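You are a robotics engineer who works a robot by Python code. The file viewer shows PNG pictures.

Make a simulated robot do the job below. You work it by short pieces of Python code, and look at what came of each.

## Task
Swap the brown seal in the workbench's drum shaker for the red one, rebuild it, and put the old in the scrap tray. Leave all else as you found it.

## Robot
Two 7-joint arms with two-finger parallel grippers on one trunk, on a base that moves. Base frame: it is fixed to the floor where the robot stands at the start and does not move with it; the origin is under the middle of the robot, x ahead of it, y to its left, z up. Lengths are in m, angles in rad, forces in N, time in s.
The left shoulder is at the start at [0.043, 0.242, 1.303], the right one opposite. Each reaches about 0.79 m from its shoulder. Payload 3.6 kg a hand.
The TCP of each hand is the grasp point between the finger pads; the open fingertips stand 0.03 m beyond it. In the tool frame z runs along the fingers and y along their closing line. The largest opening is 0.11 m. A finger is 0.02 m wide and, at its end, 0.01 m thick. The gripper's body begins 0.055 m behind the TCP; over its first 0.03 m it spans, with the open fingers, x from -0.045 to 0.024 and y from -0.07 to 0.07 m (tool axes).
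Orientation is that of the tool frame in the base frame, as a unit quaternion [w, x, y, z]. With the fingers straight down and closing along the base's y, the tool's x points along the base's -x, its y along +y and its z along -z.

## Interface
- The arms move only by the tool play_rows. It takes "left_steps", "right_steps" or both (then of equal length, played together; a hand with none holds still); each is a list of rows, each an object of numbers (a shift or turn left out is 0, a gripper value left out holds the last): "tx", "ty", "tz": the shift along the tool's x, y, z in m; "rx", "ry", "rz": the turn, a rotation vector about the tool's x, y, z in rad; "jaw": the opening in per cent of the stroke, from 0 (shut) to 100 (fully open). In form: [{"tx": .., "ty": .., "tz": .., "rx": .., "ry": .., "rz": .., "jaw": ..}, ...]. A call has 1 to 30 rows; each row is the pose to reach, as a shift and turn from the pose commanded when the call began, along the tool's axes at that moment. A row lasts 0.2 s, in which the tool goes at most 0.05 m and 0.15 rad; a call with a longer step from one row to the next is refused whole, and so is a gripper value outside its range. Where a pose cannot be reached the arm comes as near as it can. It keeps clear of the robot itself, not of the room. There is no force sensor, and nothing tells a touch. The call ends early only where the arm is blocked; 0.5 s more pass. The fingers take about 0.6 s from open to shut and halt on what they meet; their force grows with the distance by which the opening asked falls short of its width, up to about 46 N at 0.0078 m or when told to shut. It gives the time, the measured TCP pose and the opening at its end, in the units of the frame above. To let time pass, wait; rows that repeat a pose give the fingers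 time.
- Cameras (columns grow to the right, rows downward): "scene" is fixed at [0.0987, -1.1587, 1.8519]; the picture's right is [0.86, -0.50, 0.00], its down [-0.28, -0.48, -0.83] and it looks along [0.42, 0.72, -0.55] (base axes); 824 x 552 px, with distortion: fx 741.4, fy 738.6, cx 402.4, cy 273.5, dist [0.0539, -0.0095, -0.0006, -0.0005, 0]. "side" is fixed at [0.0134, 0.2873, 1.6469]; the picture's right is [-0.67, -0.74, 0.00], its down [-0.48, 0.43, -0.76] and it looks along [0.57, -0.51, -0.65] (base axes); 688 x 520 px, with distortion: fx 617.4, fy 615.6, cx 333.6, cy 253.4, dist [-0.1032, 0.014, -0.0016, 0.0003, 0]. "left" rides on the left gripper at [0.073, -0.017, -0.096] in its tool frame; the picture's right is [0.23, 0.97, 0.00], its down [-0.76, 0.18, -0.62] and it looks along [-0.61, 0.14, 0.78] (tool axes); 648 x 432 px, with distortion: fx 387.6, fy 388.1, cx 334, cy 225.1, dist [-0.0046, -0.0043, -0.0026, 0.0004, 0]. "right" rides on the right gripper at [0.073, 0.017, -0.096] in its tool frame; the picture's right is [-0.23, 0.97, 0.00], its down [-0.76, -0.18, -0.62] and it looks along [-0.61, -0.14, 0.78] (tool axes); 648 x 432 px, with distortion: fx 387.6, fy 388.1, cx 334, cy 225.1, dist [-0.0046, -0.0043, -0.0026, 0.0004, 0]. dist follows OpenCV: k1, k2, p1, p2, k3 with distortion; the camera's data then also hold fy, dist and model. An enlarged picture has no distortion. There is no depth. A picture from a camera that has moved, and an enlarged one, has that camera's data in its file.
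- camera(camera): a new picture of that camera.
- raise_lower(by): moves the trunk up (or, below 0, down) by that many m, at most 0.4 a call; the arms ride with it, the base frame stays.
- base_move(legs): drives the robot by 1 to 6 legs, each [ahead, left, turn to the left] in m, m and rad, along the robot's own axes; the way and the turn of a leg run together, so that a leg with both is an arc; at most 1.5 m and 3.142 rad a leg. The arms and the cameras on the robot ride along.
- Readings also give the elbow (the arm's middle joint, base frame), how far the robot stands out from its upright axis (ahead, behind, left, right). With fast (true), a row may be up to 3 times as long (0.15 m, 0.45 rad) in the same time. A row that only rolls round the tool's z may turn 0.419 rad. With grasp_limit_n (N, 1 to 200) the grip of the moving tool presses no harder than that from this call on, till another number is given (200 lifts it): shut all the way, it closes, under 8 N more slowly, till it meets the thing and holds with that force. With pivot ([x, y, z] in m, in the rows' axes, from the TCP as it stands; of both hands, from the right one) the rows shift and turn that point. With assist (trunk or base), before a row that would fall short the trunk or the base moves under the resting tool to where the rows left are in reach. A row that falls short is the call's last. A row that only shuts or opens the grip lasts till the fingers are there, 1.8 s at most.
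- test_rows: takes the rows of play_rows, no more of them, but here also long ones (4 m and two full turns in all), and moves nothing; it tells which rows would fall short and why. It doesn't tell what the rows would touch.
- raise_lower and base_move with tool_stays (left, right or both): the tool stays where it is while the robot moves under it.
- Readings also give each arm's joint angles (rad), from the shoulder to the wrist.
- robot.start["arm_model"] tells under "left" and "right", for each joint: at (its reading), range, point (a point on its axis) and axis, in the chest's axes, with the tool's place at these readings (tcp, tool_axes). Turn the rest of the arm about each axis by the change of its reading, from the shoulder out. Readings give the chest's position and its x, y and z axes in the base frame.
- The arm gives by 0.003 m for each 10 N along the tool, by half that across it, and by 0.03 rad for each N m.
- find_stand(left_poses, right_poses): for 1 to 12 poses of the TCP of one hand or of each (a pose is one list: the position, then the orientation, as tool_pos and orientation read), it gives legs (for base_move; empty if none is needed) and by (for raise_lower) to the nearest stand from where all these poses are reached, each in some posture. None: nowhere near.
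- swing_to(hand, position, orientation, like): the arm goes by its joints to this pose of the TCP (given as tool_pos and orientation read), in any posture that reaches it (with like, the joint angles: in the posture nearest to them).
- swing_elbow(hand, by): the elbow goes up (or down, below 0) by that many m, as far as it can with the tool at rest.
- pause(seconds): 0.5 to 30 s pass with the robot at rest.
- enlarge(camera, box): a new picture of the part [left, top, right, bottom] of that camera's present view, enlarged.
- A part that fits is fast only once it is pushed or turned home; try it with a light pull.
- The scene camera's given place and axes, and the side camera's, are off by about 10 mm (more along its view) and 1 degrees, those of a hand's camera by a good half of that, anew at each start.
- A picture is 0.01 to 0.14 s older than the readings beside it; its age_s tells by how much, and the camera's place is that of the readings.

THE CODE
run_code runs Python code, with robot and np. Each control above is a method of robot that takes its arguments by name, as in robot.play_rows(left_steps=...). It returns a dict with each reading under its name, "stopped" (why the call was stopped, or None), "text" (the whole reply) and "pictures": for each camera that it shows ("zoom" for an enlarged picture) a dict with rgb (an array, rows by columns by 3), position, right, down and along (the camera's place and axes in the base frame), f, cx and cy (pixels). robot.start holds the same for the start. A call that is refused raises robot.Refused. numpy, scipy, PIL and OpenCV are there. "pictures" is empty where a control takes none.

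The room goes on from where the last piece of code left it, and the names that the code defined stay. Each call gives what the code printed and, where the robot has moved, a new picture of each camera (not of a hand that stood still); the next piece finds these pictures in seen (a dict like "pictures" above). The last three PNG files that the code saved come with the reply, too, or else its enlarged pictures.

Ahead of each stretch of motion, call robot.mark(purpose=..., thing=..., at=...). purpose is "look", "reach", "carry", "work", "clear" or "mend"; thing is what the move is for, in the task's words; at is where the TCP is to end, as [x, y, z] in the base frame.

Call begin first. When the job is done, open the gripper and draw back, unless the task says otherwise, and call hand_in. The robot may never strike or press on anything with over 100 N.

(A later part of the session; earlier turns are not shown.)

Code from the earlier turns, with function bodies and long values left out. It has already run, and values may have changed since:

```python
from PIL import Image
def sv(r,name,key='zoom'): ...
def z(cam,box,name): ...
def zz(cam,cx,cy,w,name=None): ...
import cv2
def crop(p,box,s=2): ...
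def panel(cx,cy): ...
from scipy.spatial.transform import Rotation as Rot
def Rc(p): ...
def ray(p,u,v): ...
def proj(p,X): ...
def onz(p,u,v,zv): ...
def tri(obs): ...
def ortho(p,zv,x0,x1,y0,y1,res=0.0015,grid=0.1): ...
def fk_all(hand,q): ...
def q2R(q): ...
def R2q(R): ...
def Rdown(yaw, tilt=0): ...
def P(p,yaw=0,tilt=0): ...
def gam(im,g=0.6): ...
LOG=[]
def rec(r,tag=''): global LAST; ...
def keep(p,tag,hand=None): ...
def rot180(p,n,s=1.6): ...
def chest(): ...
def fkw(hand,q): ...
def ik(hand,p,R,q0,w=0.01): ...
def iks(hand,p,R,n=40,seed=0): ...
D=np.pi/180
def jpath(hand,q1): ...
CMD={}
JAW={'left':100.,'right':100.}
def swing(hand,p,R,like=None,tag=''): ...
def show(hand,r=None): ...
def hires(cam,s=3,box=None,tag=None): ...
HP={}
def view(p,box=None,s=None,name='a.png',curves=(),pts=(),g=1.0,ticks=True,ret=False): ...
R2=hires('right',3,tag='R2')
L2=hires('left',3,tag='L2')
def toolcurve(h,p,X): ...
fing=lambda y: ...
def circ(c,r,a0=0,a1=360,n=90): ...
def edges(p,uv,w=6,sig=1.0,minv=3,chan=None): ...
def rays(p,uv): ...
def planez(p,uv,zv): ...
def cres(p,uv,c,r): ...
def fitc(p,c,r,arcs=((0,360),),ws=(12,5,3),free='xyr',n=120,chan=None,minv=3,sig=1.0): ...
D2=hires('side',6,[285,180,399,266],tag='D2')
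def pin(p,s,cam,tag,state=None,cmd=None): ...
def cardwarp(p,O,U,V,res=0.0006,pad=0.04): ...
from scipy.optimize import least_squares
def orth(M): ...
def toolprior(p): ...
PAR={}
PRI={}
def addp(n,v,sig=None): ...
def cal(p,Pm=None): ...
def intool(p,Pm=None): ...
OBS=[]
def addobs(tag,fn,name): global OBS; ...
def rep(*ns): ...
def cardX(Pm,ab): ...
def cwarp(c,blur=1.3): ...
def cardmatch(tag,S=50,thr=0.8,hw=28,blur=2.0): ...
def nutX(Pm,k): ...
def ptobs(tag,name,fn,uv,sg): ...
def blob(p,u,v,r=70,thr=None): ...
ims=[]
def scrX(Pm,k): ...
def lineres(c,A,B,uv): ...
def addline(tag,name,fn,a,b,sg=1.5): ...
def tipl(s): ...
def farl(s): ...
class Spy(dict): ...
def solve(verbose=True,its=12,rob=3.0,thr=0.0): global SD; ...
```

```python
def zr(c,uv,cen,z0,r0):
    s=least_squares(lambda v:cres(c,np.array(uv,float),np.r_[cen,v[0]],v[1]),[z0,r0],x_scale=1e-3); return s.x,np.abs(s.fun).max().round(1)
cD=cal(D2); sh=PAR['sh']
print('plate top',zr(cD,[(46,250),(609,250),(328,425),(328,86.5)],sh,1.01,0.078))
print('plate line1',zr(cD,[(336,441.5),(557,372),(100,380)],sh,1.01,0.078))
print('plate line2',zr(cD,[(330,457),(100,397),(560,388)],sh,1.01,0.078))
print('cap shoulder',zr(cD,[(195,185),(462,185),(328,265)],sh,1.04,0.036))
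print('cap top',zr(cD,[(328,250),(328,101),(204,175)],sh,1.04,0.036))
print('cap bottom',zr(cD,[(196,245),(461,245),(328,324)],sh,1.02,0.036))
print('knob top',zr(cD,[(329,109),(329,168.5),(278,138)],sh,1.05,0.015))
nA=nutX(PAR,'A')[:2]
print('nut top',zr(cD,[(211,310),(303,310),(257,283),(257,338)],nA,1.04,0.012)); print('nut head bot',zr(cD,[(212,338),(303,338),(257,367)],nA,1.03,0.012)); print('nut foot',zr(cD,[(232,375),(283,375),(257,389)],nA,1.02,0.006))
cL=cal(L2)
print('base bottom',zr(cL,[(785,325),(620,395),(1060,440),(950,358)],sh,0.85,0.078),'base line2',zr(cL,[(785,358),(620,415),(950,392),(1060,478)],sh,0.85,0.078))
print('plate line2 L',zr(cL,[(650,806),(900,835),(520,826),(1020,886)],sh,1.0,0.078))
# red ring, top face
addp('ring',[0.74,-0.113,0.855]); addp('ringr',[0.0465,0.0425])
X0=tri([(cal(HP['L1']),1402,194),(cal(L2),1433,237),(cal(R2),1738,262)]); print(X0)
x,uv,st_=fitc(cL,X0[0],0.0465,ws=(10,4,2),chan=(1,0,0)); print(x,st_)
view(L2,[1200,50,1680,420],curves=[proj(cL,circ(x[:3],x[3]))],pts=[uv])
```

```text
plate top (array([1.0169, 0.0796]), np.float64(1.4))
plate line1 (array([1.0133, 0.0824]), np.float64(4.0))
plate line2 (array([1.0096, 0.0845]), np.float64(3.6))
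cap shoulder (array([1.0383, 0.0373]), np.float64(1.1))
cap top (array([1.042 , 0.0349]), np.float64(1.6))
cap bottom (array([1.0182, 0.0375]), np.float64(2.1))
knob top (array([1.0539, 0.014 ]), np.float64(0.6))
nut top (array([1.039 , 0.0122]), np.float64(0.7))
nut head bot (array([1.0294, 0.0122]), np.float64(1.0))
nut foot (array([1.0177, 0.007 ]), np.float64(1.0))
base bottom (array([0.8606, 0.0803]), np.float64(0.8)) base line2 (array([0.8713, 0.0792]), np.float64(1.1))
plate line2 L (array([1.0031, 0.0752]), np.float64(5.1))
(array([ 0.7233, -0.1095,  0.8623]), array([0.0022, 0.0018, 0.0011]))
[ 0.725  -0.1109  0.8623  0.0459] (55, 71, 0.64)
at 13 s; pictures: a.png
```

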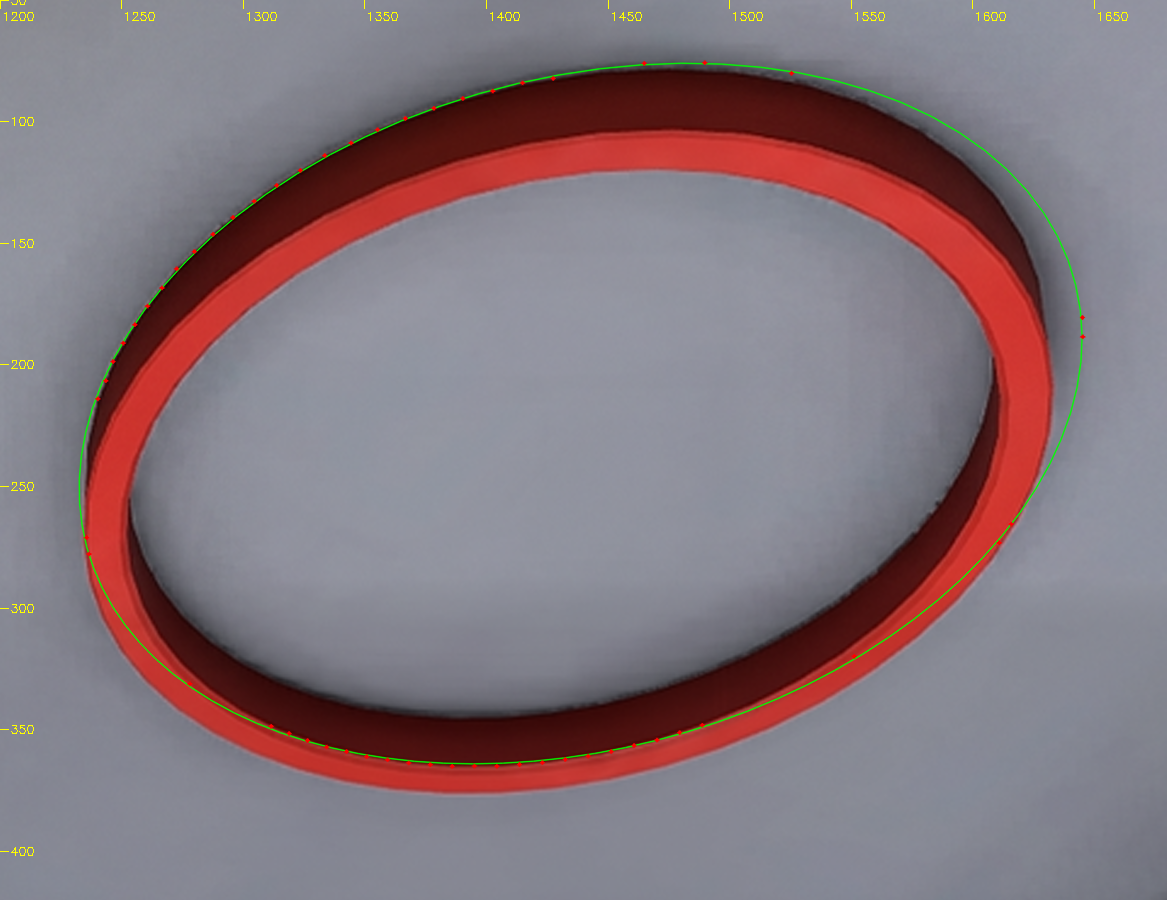

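```python
def c3(c,uv,zv):
    X=planez(c,np.array(uv,float),zv); A=np.c_[2*X[:,:2],np.ones(len(X))]; s=np.linalg.lstsq(A,(X[:,:2]**2).sum(1),rcond=None)[0]
    return np.array([s[0],s[1],zv]),np.sqrt(s[2]+s[0]**2+s[1]**2)
def addcirc(tag,name,uv,fn,sg=0.7):
    uv=np.array(uv,float); k=sg*max(1,np.sqrt(len(uv)/8)); addobs(tag,lambda Pm,c:cres(c,uv,*fn(Pm))/k,name)
ims=[]
for tag,seed,box in [('L2',[(1235,265),(1470,103),(1632,210),(1390,376)],[1200,50,1680,420]),('R2',[(1585,320),(1785,119),(1887,210),(1678,405)],[1540,80,1940,440]),('L1',[(1287,215),(1425,73),(1517,170),(1380,316)],[1240,40,1560,340])]:
    c=cal(HP[tag]); c0,r0=c3(c,seed,0.865); x,uv,st_=fitc(c,c0,r0,ws=(4,3,2),chan=(1,-1,0)); print(tag,x,st_)
    addcirc(tag,'ring',uv,lambda Pm:(Pm['ring'],Pm['ringr'][0]),0.7 if tag!='L1' else 2)
    ims.append(cv2.resize(view(c,box,s=1.2,curves=[proj(c,circ(x[:3],x[3]))],pts=[uv],ret=True),(450,400)))
Image.fromarray(np.hstack(ims)).save('a.png')
for tag,arcs in [('R2',[(-130,40)]),('D2',[(0,360)]),('Sz',[(0,360)]),('L1',[(-40,40)]),('L0z',[(0,170)])]:
    c=cal(HP[tag]); x,uv,st_=fitc(c,np.r_[sh,1.017],0.0796,arcs=arcs,ws=(5,3,2)); print(tag,x,st_)
    addcirc(tag,'plate',uv,lambda Pm:(np.r_[Pm['sh'],Pm['plate'][0]],Pm['plate'][1]),0.7 if tag!='L1' else 2)
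PAR['ring']=np.array([0.724,-0.11,0.865]); solve(thr=0.7); rep('he_left','he_right','he_scene','he_side','sh','bolt','znut','plate','ring','ringr')
cL=cal(L2); rc=PAR['ring'][:2]
print('ring bottom outer',zr(cL,[(1470,79),(1300,136),(1600,128)],rc,0.86,0.044),'ring inner top',zr(cL,[(1470,120),(1253,255),(1609,205),(1390,364)],rc,0.86,0.04))
```

```text
L2 [ 0.726  -0.1138  0.865   0.0447] (120, 120, 0.2)
R2 [ 0.7254 -0.111   0.865   0.0445] (106, 107, 0.17)
L1 [ 0.7244 -0.1114  0.865   0.0446] (118, 120, 0.46)
R2 [ 0.6282 -0.2922  1.017   0.0797] (45, 47, 0.22)
D2 [ 0.6281 -0.2922  1.017   0.0796] (107, 107, 0.35)
Sz [ 0.6286 -0.2917  1.017   0.0794] (104, 106, 0.07)
L1 [ 0.6282 -0.292   1.017   0.0796] (24, 24, 0.34)
L0z [ 0.6282 -0.2922  1.017   0.0797] (56, 56, 0.08)
res [('R2', 'nutA', 334.2), ('R2', 'nutB', 43.2), ('R2', 'nutC', 169.9), ('R2', 'card', 39.2), ('R2', 'scr0', 179.0), ('R2', 'scr1', 131.5), ('R2', 'scr2', 41.4), ('R2', 'scr3', 69.5), ('R2', 'tip-', 221.7), ('R2', 'far-', 44.6), ('R2', 'tip+', 22.2), ('R2', 'far+', 38.6), ('R2', 'ring', 18.1), ('R2', 'plate', 212.7), ('D2', 'nutA', 69.4), ('D2', 'nutB', 193.0), ('D2', 'nutC', 92.8), ('D2', 'plate', 43.1), ('Sz', 'nutA', 43.1), ('Sz', 'nutB', 92.3), ('Sz', 'nutC', 56.3), ('Sz', 'plate', 27.5), ('L0z', 'nutA', 255.8), ('L0z', 'nutB', 266.8), ('L0z', 'plate', 199.6), ('L1', 'nutB', 48.5), ('L1', 'card', 1.4), ('L1', 'ring', 9.9), ('L1', 'plate', 867.7), ('L0', 'card', 3.4), ('L2', 'card', 196.5), ('L2', 'scr0', 3.0), ('L2', 'scr1', 45.0), ('L2', 'scr2', 172.9), ('L2', 'tip-', 39.7), ('L2', 'far-', 24.1), ('L2', 'tip+', 54.2), ('L2', 'far+', 92.8), ('L2', 'ring', 26.4)]
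he_left [  54.     2.1   58.5    2.9 -764.9   34. ] +- [0.7 0.6 1.1 2.1 1.2 3. ]
he_right [  33.6    8.4   58.1  291.  -853.8  -57.9] +- [0.7 0.6 1.1 2.8 1.4 3.4]
he_scene [-141.9  -19.3 -621.7   71.9 -857.3   60.5] +- [5.6 5.3 1.3 2.4 1.5 4.3]
he_side [ -10.3  -36.4 -400.8   -6.  -699.4  -39.2] +- [4.2 4.  1.3 2.4 1.1 4.4]
sh [ 798.4 -323.3] +- [1.3 1. ]
bolt [ 84.  129.5] +- [0.6 7.5]
znut [1136.2] +- [1.3]
plate [4.5176e+14 4.1159e+15] +- [316.2 316.2]
ring [1365.6 -350.8  898.6] +- [6.3 2.9 1.8]
ringr [371.2  42.5] +- [  4.1 316.2]
ring bottom outer (array([-10429.4983,  73446.5342]), np.float64(45.0)) ring inner top (array([-99798.6705, 856567.9061]), np.float64(38.2))
at 13 s; pictures: a.png
```

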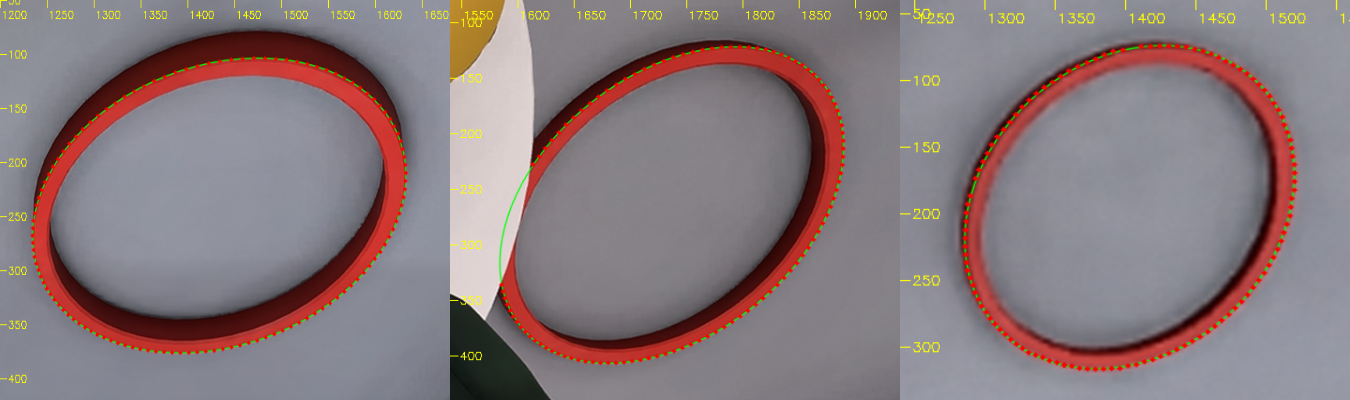

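```python
for n in PRI: PAR[n]=PRI[n][0].copy()
PAR.update(sh=np.array([.6284,-.2921]),bolt=np.array([.0617,-.011]),znut=np.array([1.039]),plate=np.array([1.017,.0796]),ring=np.array([.725,-.112,.865]),ringr=np.array([.0446,.04]))
PAR['he_left']=np.array([-4.1,-4.2,2.6,-6.3,12.4,4.6])/1e3; PAR['he_right']=np.array([1.8,-1.5,-1,-8.6,-2.5,-.4])/1e3
PAR['he_scene']=np.array([-9.9,-8.6,21.3,-.1,-8.6,11.3])/1e3; PAR['he_side']=np.array([3.3,-2.4,-2.8,-11.5,-1.2,-3.2])/1e3
solve(its=16,thr=0.6); rep('he_left','he_right','he_scene','he_side','sh','bolt','znut','plate','ring','ringr')
cL=cal(L2); rc=PAR['ring'][:2]; sh=PAR['sh']
print('ring bottom outer',zr(cL,[(1470,79),(1300,136),(1600,128)],rc,0.86,0.044),'ring inner top',zr(cL,[(1470,120),(1253,255),(1609,205),(1390,364)],rc,0.86,0.04))
print('base bottom',zr(cL,[(785,325),(620,395),(1060,440),(950,358)],sh,0.85,0.078))
o1=ortho(cal(HP['D0']),0.86,0.35,1.05,-1.0,0.2,res=0.001,grid=0.05); Image.fromarray(o1).save('a.png')
```

```text
res [('R2', 'nutC', 0.9), ('Sz', 'nutB', 1.0), ('L0z', 'nutB', 0.6), ('L1', 'nutB', 0.7)]
he_left [-4.  -4.3  2.7 -6.7 11.3  4.4] +- [0.4 0.2 0.6 0.9 1.5 1.3]
he_right [ 2.  -1.4 -1.  -8.6 -3.6 -0.2] +- [0.5 0.2 0.6 0.8 1.7 1.2]
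he_scene [-11.7 -10.3  21.6   0.4  -9.5  11.1] +- [2.4 2.8 3.  1.6 1.6 1.7]
he_side [  2.9  -3.4  -2.3 -10.3  -1.8  -2.7] +- [1.7 2.  1.9 1.3 1.4 1.7]
sh [ 628.3 -292.1] +- [0.5 0.5]
bolt [ 61.6 -11.1] +- [0.2 1.8]
znut [1039.4] +- [0.8]
plate [1017.2   79.6] +- [0.8 0.2]
ring [ 724.7 -112.   867.3] +- [0.6 0.5 0.9]
ringr [44.3 40. ] +- [  0.1 316.2]
ring bottom outer (array([0.8583, 0.0427]), np.float64(1.1)) ring inner top (array([0.8669, 0.0399]), np.float64(0.6))
base bottom (array([0.8606, 0.0801]), np.float64(0.9))
at 13 s; pictures: a.png
```

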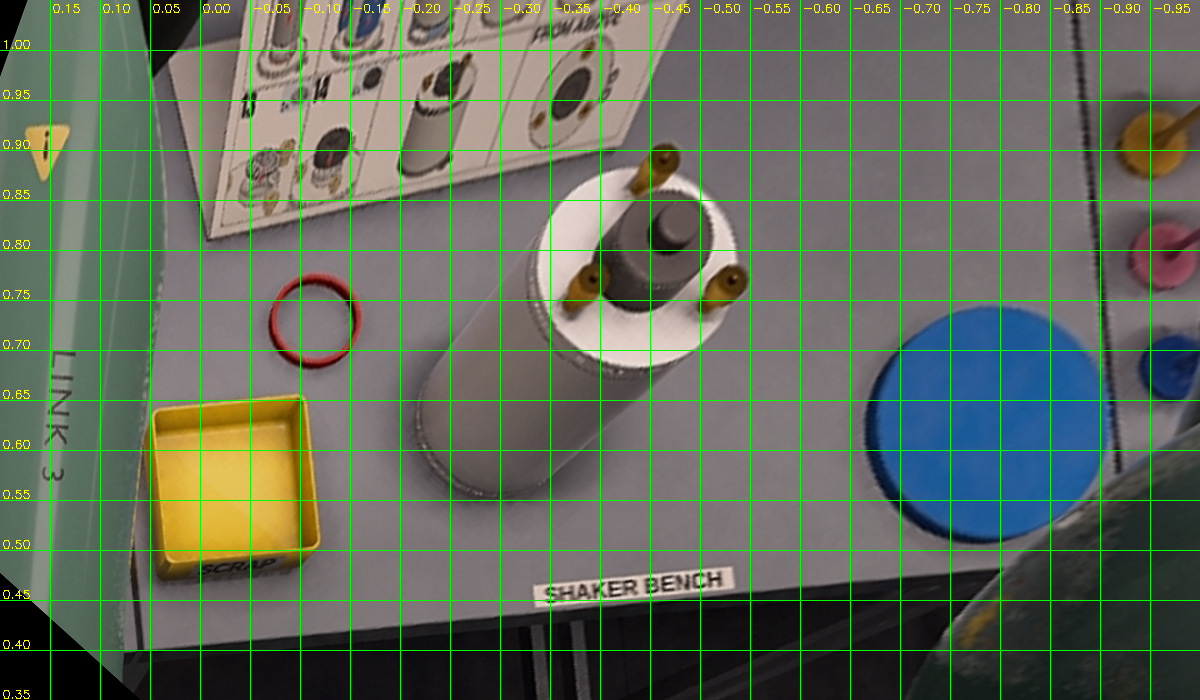

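```python
from scipy.spatial.transform import Slerp
def jawpc(w): return float(np.clip(w/0.1101*100,0,100))
def W_(p=None,R=None,jaw=None,v=0.04,b=0.0,w=0.125,hold=0): return dict(p=None if p is None else np.array(p,float),R=R,jaw=jaw,v=v,b=b,w=w,hold=hold)
def plan(hand,wps):
    p0,R0=CMD[hand]; Ps=[p0];Rs=[R0];Js=[JAW[hand]]
    for w in wps:
        Ps.append(Ps[-1] if w['p'] is None else w['p']); Rs.append(Rs[-1] if w['R'] is None else w['R']); Js.append(Js[-1] if w['jaw'] is None else w['jaw'])
    n=len(wps); out=[]; i=0
    while i<n:   # runs between full stops
        j=i
        while j<n-1 and wps[j]['b']>0: j+=1
        S=np.linspace(i,j+1,200*(j+1-i)+1); seg=np.minimum(S.astype(int),j); fr=S-seg
        X=np.array([Ps[k]+(Ps[k+1]-Ps[k])*f for k,f in zip(seg,fr)])
        for k in range(i+1,j+1):
            la,lb=np.linalg.norm(Ps[k]-Ps[k-1]),np.linalg.norm(Ps[k+1]-Ps[k]); b=wps[k-1]['b']
            if min(la,lb)<1e-6: continue
            fa,fb=min(b/la,0.5),min(b/lb,0.5); m=(S>=k-fa)&(S<=k+fb); t=np.where(S[m]<k,(S[m]-k+fa)/fa/2,0.5+(S[m]-k)/fb/2)[:,None]
            X[m]=(1-t)**2*(Ps[k]+(Ps[k-1]-Ps[k])*fa)+2*t*(1-t)*Ps[k]+t*t*(Ps[k]+(Ps[k+1]-Ps[k])*fb)
        sl=Slerp(np.arange(i,j+2),Rot.from_matrix(Rs[i:j+2])); RR_=sl(S)
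        dl=np.linalg.norm(np.diff(X,axis=0),axis=1); da=(RR_[1:]*RR_[:-1].inv()).magnitude()
        cost=np.maximum(dl/np.array([wps[k]['v'] for k in seg[:-1]]),da/np.array([wps[k]['w'] for k in seg[:-1]]))+1e-9
        T=np.r_[0,np.cumsum(cost)]; m=max(1,int(np.ceil(T[-1]-1e-4)))
        if m>=3:
            st=np.ones(m+1); st[0]=st[-1]=0.5; ts=np.cumsum(st)/st.sum()*T[-1]
        else: ts=np.arange(1,m+1)/m*T[-1]
        for t in ts:
            s=min(np.interp(t,T,S),j+1); out.append((np.array([np.interp(s,S,X[:,c]) for c in range(3)]),sl(s).as_matrix(),float(np.interp(s,np.arange(n+1),Js))))
        out[-1]=(Ps[j+1],Rs[j+1],Js[j+1]); out+= [out[-1]]*wps[j]['hold']; i=j+1
    return out
def torows(hand,poses):
    p0,R0=CMD[hand]; rows=[]
    for p,R,j in poses:
        t=R0.T@(p-p0); rv=Rot.from_matrix(R0.T@R).as_rotvec()
        rows.append(dict(tx=float(t[0]),ty=float(t[1]),tz=float(t[2]),rx=float(rv[0]),ry=float(rv[1]),rz=float(rv[2]),jaw=float(j)))
    return rows
def play(hand,poses,tag='',quiet=False,**kw):
    k=int(np.ceil(len(poses)/30)); sz=int(np.ceil(len(poses)/k))
    for a in range(0,len(poses),sz):
        ch=poses[a:a+sz]; r=robot.play_rows(**{hand+'_steps':torows(hand,ch)},**kw)
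        CMD[hand]=(ch[-1][0].copy(),ch[-1][1].copy()); JAW[hand]=ch[-1][2]; rec(r,tag); LOG[-1][1]['cmd']=dict(CMD)
        extra=[l for l in r['text'].split('\n') if l.split(':')[0] not in r]
        if extra: print('NOTE',extra)
        if r['stopped']: show(hand); raise RuntimeError('stopped: '+str(r['stopped']))
    if not quiet: print(tag,end=' '); show(hand)
    return r
def go(hand,*wps,tag='',quiet=False,**kw): return play(hand,plan(hand,list(wps)),tag,quiet,**kw)
def test(hand,*wps):
    ps=plan(hand,list(wps)); ps=ps if len(ps)<=30 else [ps[int(i)] for i in np.linspace(0,len(ps)-1,30)]
    print(robot.test_rows(**{hand+'_steps':torows(hand,ps)})['text'])
def grip(hand,w=0,N=None,tag='grip',**kw):
    if N: kw['grasp_limit_n']=N
    return play(hand,[(CMD[hand][0],CMD[hand][1],jawpc(w))],tag,**kw)
def mark(purpose,thing,at): robot.mark(purpose=purpose,thing=thing,at=[float(a) for a in at])
Rcap=Rdown(-0.6*D); pcap=np.r_[sh,1.054]
mark('reach','black cap of the drum shaker',pcap)
go('right',W_(np.r_[sh,1.085],Rcap,jawpc(0.094),b=0.015),W_(pcap,v=0.02),tag='atcap')
R3=hires('right',3,tag='R3'); view(R3,name='a.png',g=0.7,curves=[proj(cal(R3),circ(np.r_[sh,1.0383],0.0373)),proj(cal(R3),circ(nutX(PAR,'B'),0.0122))])
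```

```text
atcap right t 14.7 pos [ 0.6292 -0.2913  1.0532] err mm [ 0.9  0.8 -0.8] rot err mrad [-6.  0.  2.] gap 0.0943 q [ 1.81  0.21 -1.55  1.73 -2.1   1.95 -2.25] elbow [ 0.59 -0.58  1.24] chest z 1.2032
at 15 s; pictures: scene, right, side, a.png
```

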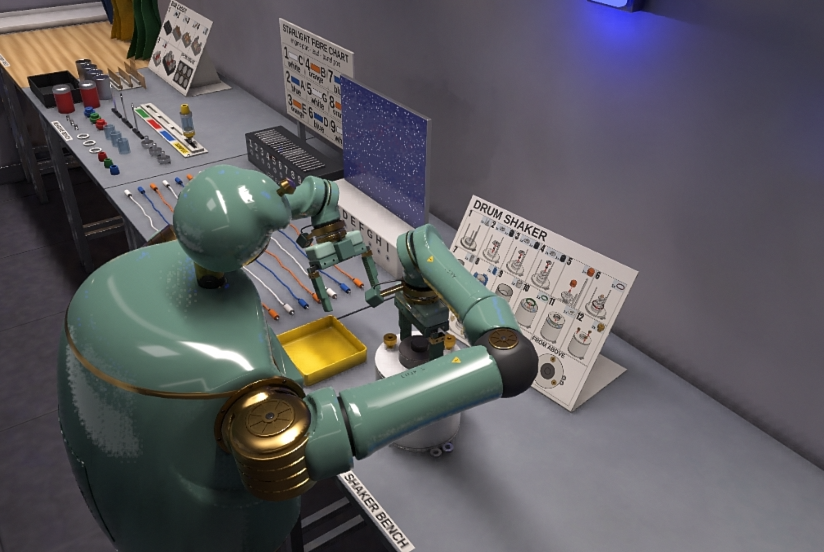

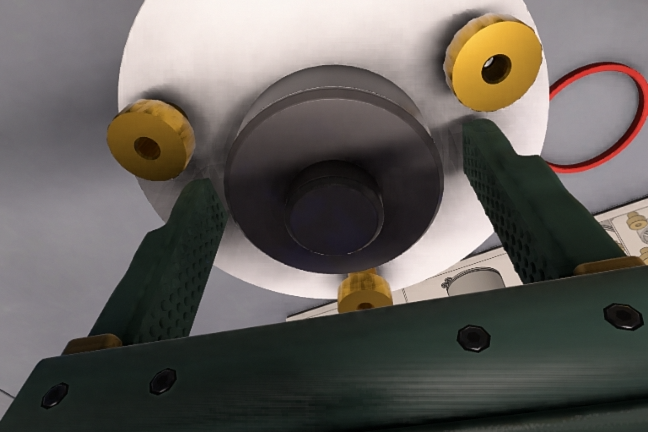

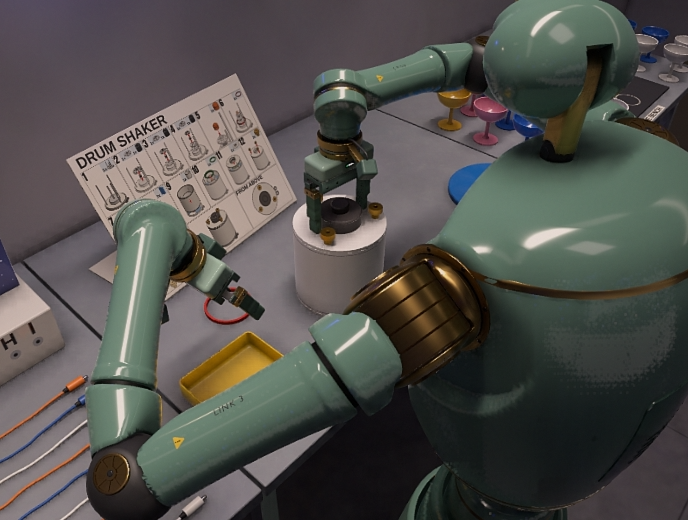

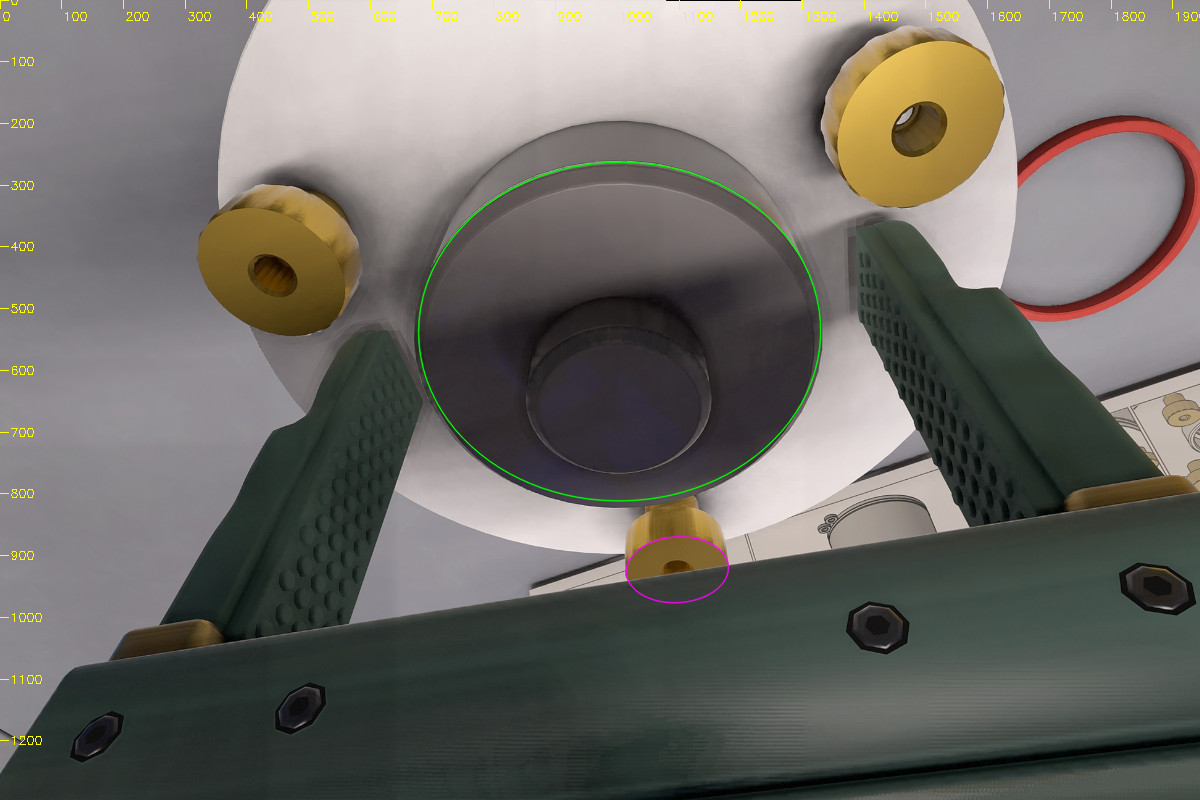

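```python
addp('nutr',[0.0122])
def obs_top(tag,nuts='',plate=None,ring=None):
    c=cal(HP[tag])
    for k in nuts:
        x,uv,st_=fitc(c,nutX(PAR,k),0.0122,ws=(6,3,2)); print(k,x,st_,end='; ')
        addcirc(tag,'nut'+k,uv,lambda Pm,k=k:(nutX(Pm,k),Pm['nutr'][0]),1.0)
    if plate:
        x,uv,st_=fitc(c,np.r_[PAR['sh'],PAR['plate'][0]],PAR['plate'][1],arcs=plate,ws=(7,3,2)); print('plate',x,st_,end='; ')
        addcirc(tag,'plate',uv,lambda Pm:(np.r_[Pm['sh'],Pm['plate'][0]],Pm['plate'][1]))
    if ring:
        x,uv,st_=fitc(c,PAR['ring'],PAR['ringr'][0],arcs=ring,ws=(5,3,2),chan=(1,-1,0)); print('ring',x,st_)
        addcirc(tag,'ring',uv,lambda Pm:(Pm['ring'],Pm['ringr'][0]))
obs_top('R3','AC',[(-150,150)],[(-30,200)]); solve(thr=0.8); rep('he_right','sh','bolt','znut','plate','n_R3','n_R2')
mark('work','black cap of the drum shaker',pcap+[0,0,0.008])
grip('right',0,N=40)
go('right',W_(pcap+[0,0,0.008],v=0.002),tag='pull')
zz('side',340,235,125,'a.png'); zz('left',280,150,200,'b.png')
```

```text
A [ 0.5976 -0.2384  1.0394  0.0121] (103, 113, 0.38); C [ 0.5966 -0.3455  1.0394  0.012 ] (103, 105, 0.22); plate [ 0.6281 -0.2922  1.0172  0.0797] (61, 61, 0.35); ring [ 0.7242 -0.1118  0.8673  0.0443] (59, 59, 0.19)
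res [('R2', 'nutC', 1.3), ('Sz', 'nutB', 1.1)]
he_right [ 1.8 -1.4 -1.1 -8.4 -2.7  0.1] +- [0.4 0.2 0.6 0.7 1.3 1.1]
sh [ 628.2 -292.2] +- [0.5 0.4]
bolt [ 61.7 -10.9] +- [0.1 1.4]
znut [1039.5] +- [0.7]
plate [1017.3   79.6] +- [0.7 0.2]
n_R3 [ 0.3  0.1 -0.1 -0.1  0.2 -0.7] +- [0.4 0.4 0.4 0.8 1.  1. ]
n_R2 [ 0.2  0.3  0.   0.1 -0.   0.5] +- [0.4 0.4 0.4 0.8 1.  1. ]
grip right t 15.7 pos [ 0.6291 -0.2915  1.0529] err mm [ 0.8  0.6 -1.1] rot err mrad [-4. -2.  2.] gap 0.0743 q [ 1.81  0.21 -1.55  1.73 -2.1   1.95 -2.24] elbow [ 0.59 -0.58  1.23] chest z 1.2031
pull right t 17.3 pos [ 0.629  -0.2928  1.0613] err mm [ 0.7 -0.7 -0.7] rot err mrad [-6.  0.  2.] gap 0.0743 q [ 1.83  0.21 -1.55  1.73 -2.09  1.96 -2.25] elbow [ 0.58 -0.58  1.24] chest z 1.2032
at 17 s; pictures: scene, right, side, a.png, b.png
```

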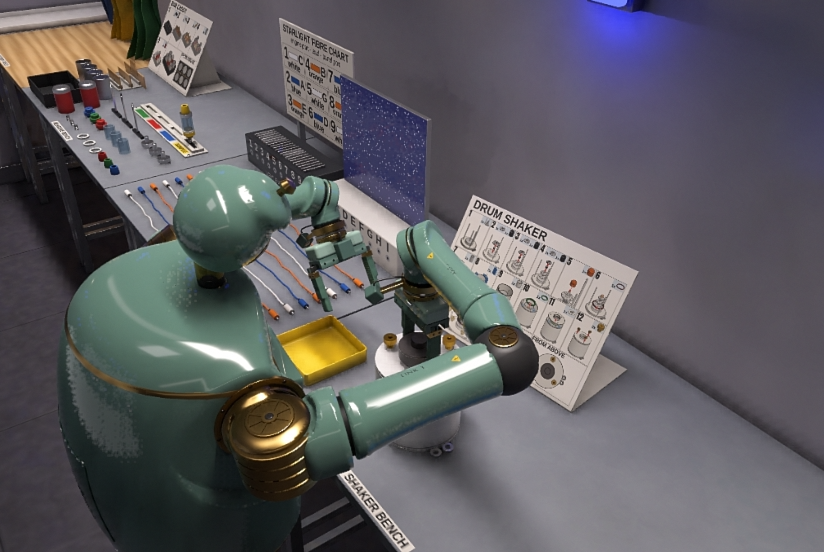

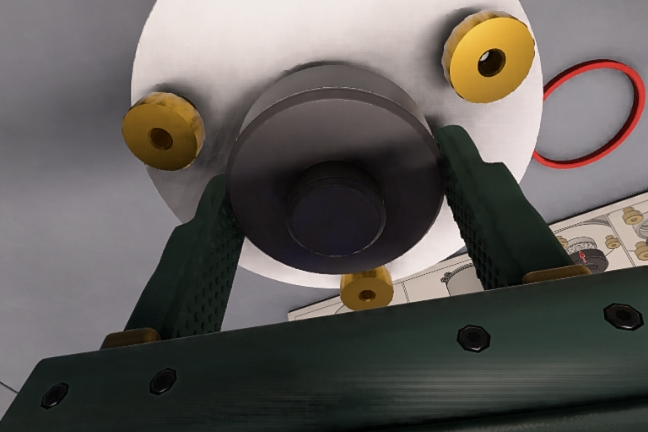

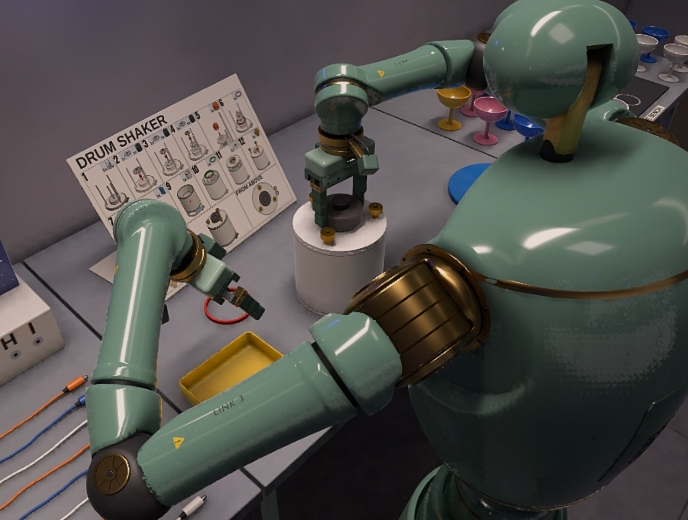

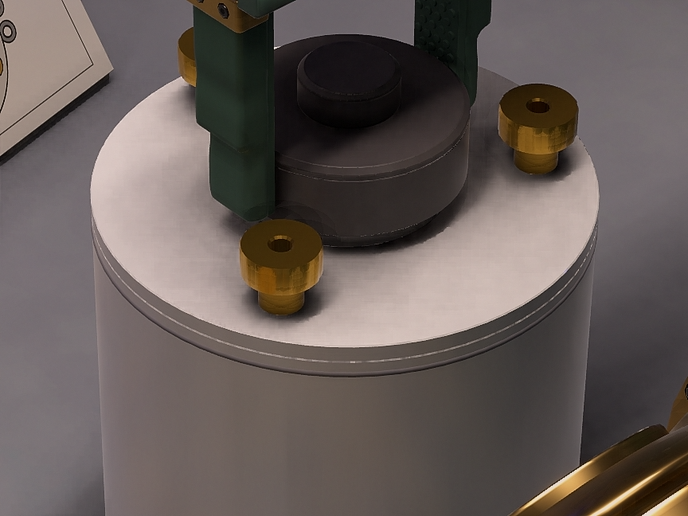

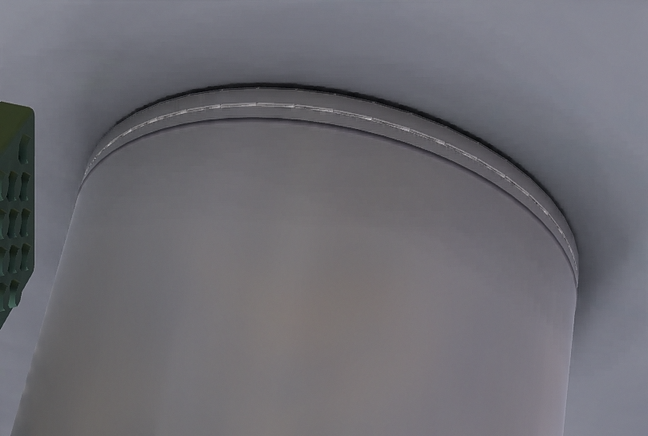

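```python
ZB=0.860
CAP=np.array([0.785,-0.72,ZB+0.0362])
wps=[W_(np.r_[sh,1.115],v=0.02,b=0.02),W_([0.66,-0.40,1.11],b=0.05),W_(CAP+[0,0,0.06],b=0.04),W_(CAP+[0,0,0.012],b=0.005,v=0.03),W_(CAP,v=0.006)]
test('right',*wps)
```

```text
right hand would fall short: row 13, 14, 15, 16, 17, 18, 19 (row 13: joint 7 at its end (1 is at the shoulder); short by 0.022 m and 0.0 rad; another posture of the arm reaches the last pose; with assist the robot looks for a place from which the rows are in reach)
at 17 s; pictures: scene, side
```

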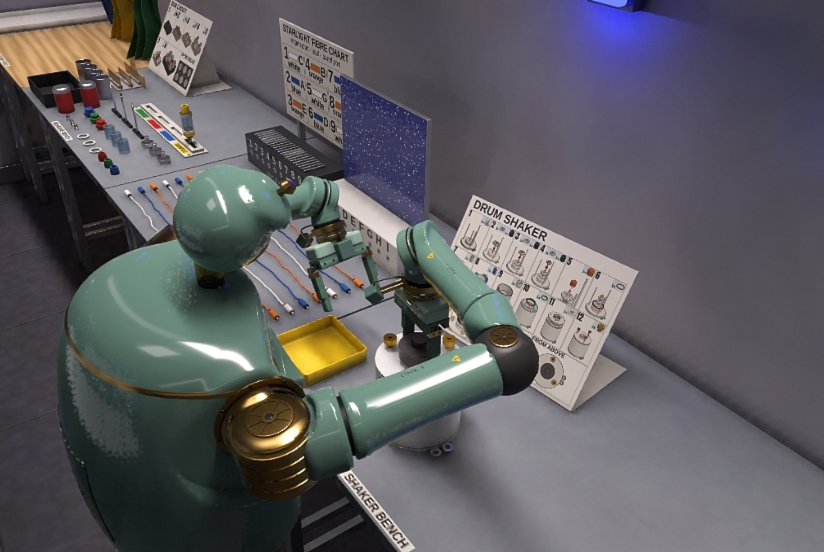

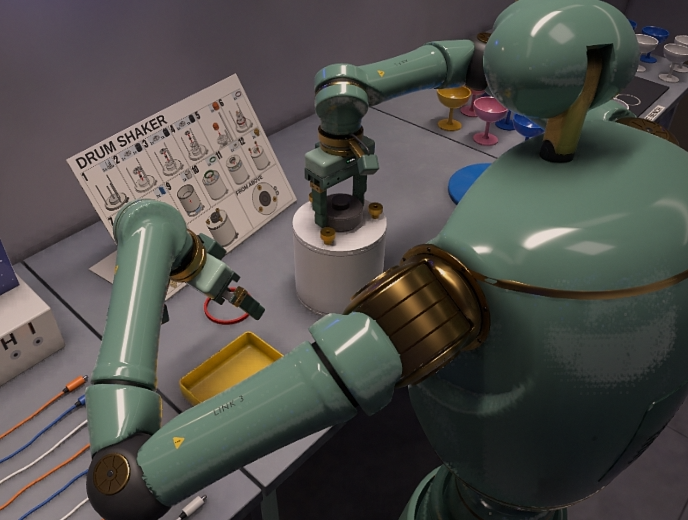

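```python
RCAP=Rdown(-45*D)
wps=[W_(np.r_[sh,1.115],v=0.02,b=0.02),W_([0.66,-0.40,1.11],Rdown(-10*D),b=0.05),W_(CAP+[0,0,0.06],RCAP,b=0.04),W_(CAP+[0,0,0.012],b=0.005,v=0.03),W_(CAP,v=0.006)]
t=robot.test_rows(right_steps=torows('right',plan('right',wps)))['text']; print(t)
if 'short' not in t:
    mark('carry','black cap of the drum shaker',CAP)
    go('right',*wps,tag='capdown')
    R4=hires('right',3,tag='R4'); view(R4,g=0.7); zz('side',340,215,125,'b.png'); zz('scene',600,520,200,'c.png')
```

```text
every row is in reach
capdown right t 21.8 pos [ 0.7852 -0.72    0.8963] err mm [0.2 0.  0.1] rot err mrad [-1. -2.  1.] gap 0.0743 q [ 1.5   0.81 -1.61  1.02 -2.06  1.59 -2.62] elbow [ 0.5  -0.75  1.16] chest z 1.2075
Traceback (most recent call last):
  File "code30", line 8, in <module>
    R4=hires('right',3,tag='R4'); view(R4,g=0.7); zz('side',340,215,125,'b.png'); zz('scene',600,520,200,'c.png')
                                                                                  ~~^^^^^^^^^^^^^^^^^^^^^^^^^^^^^
  File "code4", line 5, in zz
    r=robot.enlarge(camera=cam,box=[int(cx-w/2),int(cy-h/2),int(cx+w/2),int(cy+h/2)])
Refused: 586 is not a number from 0 to 552
at 22 s; pictures: scene, right, side, a.png, b.png
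```

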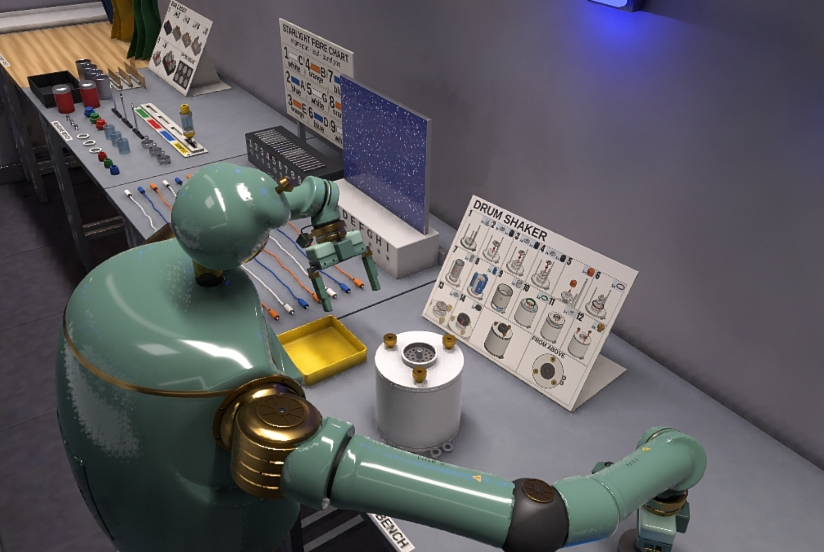

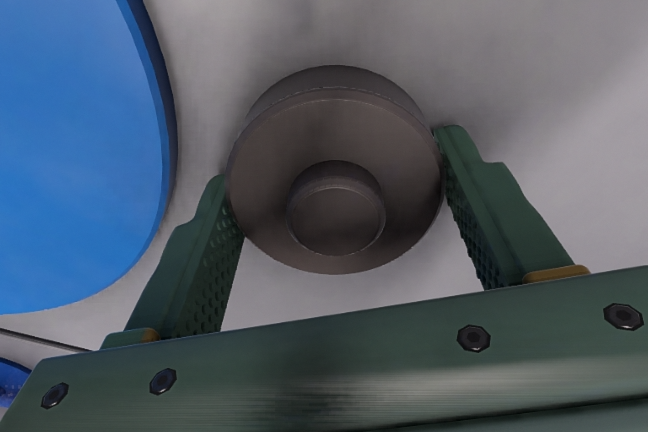

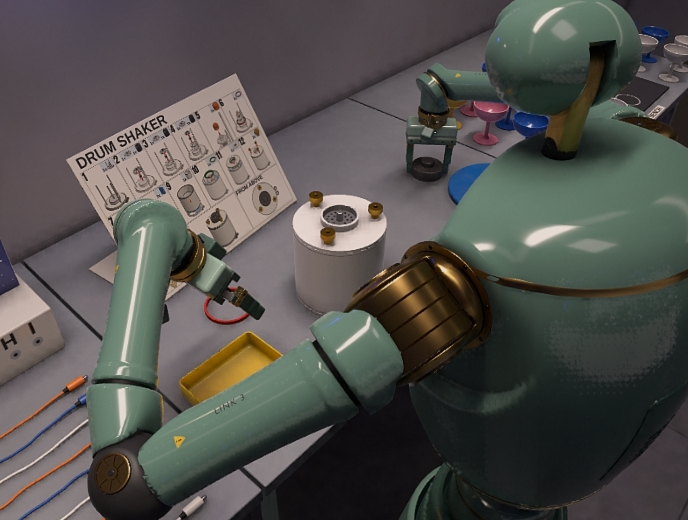

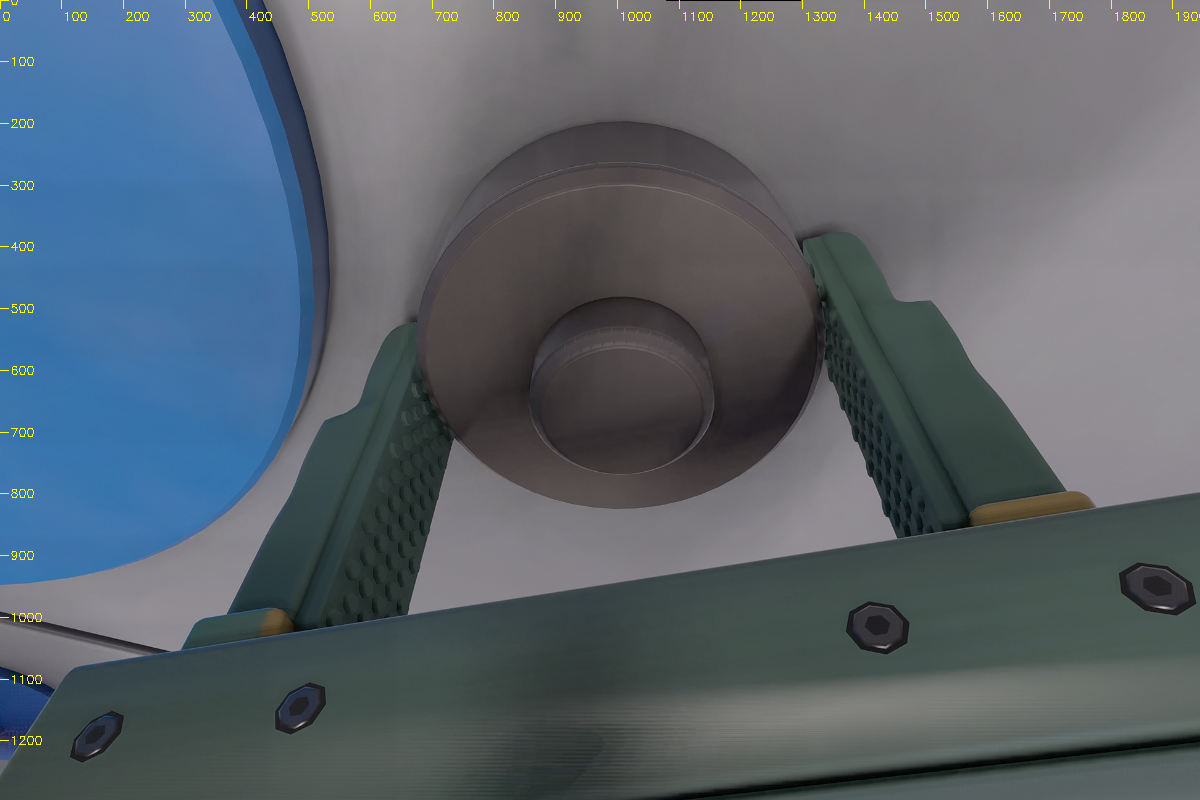

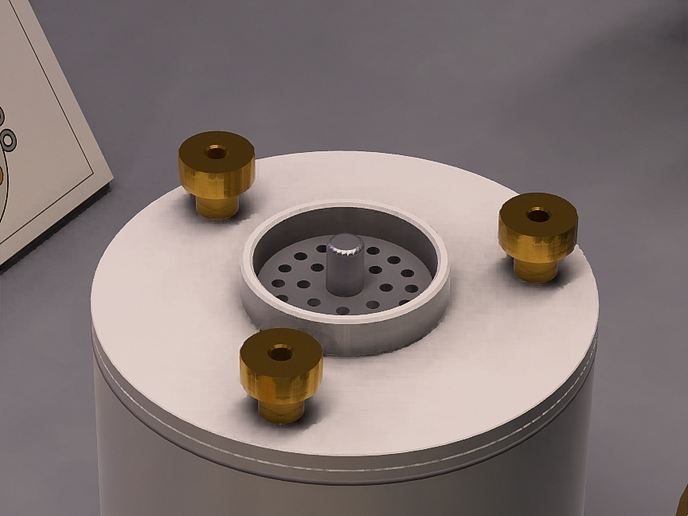

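```python
D4=hires('side',6,[285,180,399,266],tag='D4'); cD=cal(D4); sh=PAR['sh']
x,uv,st_=fitc(cD,np.r_[sh,1.029],0.028,ws=(8,4,2),free='xyr'); print(x,st_)
view(D4,[180,100,480,330],name='a.png',curves=[proj(cD,circ(np.r_[sh,1.029],0.0325)),proj(cD,circ(np.r_[sh,1.0173],0.0325))])
def yawpath(y0,y1,n): return [Rdown(y) for y in np.linspace(y0,y1,n+1)[1:]]
nC=nutX(PAR,'C'); ZN=1.0595
mark('clear','black cap of the drum shaker',CAP+[0,0,0.05])
grip('right',0.092,tag='rel',quiet=True)
mark('reach','brass nut of the drum shaker',np.r_[nC[:2],ZN])
go('right',W_(CAP+[0,0,0.07],b=0.03,v=0.03),W_([0.66,-0.48,1.11],Rdown(-95*D),jawpc(0.05),b=0.06),W_(np.r_[nC[:2],1.105],Rdown(-121*D),jawpc(0.036),b=0.02),W_(np.r_[nC[:2],ZN],v=0.015),tag='atC')
R5=hires('right',3,tag='R5'); view(R5,name='b.png',g=0.7,curves=[proj(cal(R5),circ(nC,0.0122))])
obs_top('R5','C'); zz('side',350,205,115,'c.png')
```

```text
[ 0.6298 -0.2938  1.029   0.0288] (120, 120, 0.32)
atC right t 26.6 pos [ 0.5977 -0.3436  1.0595] err mm [0.9 1.7 0. ] rot err mrad [-3.  1. -3.] gap 0.0357 q [ 1.62  0.36 -1.32  1.98 -2.38  2.28 -0.24] elbow [ 0.58 -0.62  1.18] chest z 1.2041
C [ 0.5978 -0.3455  1.0395  0.012 ] (116, 118, 0.32);
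at 27 s; pictures: scene, right, side, a.png, b.png, c.png
```

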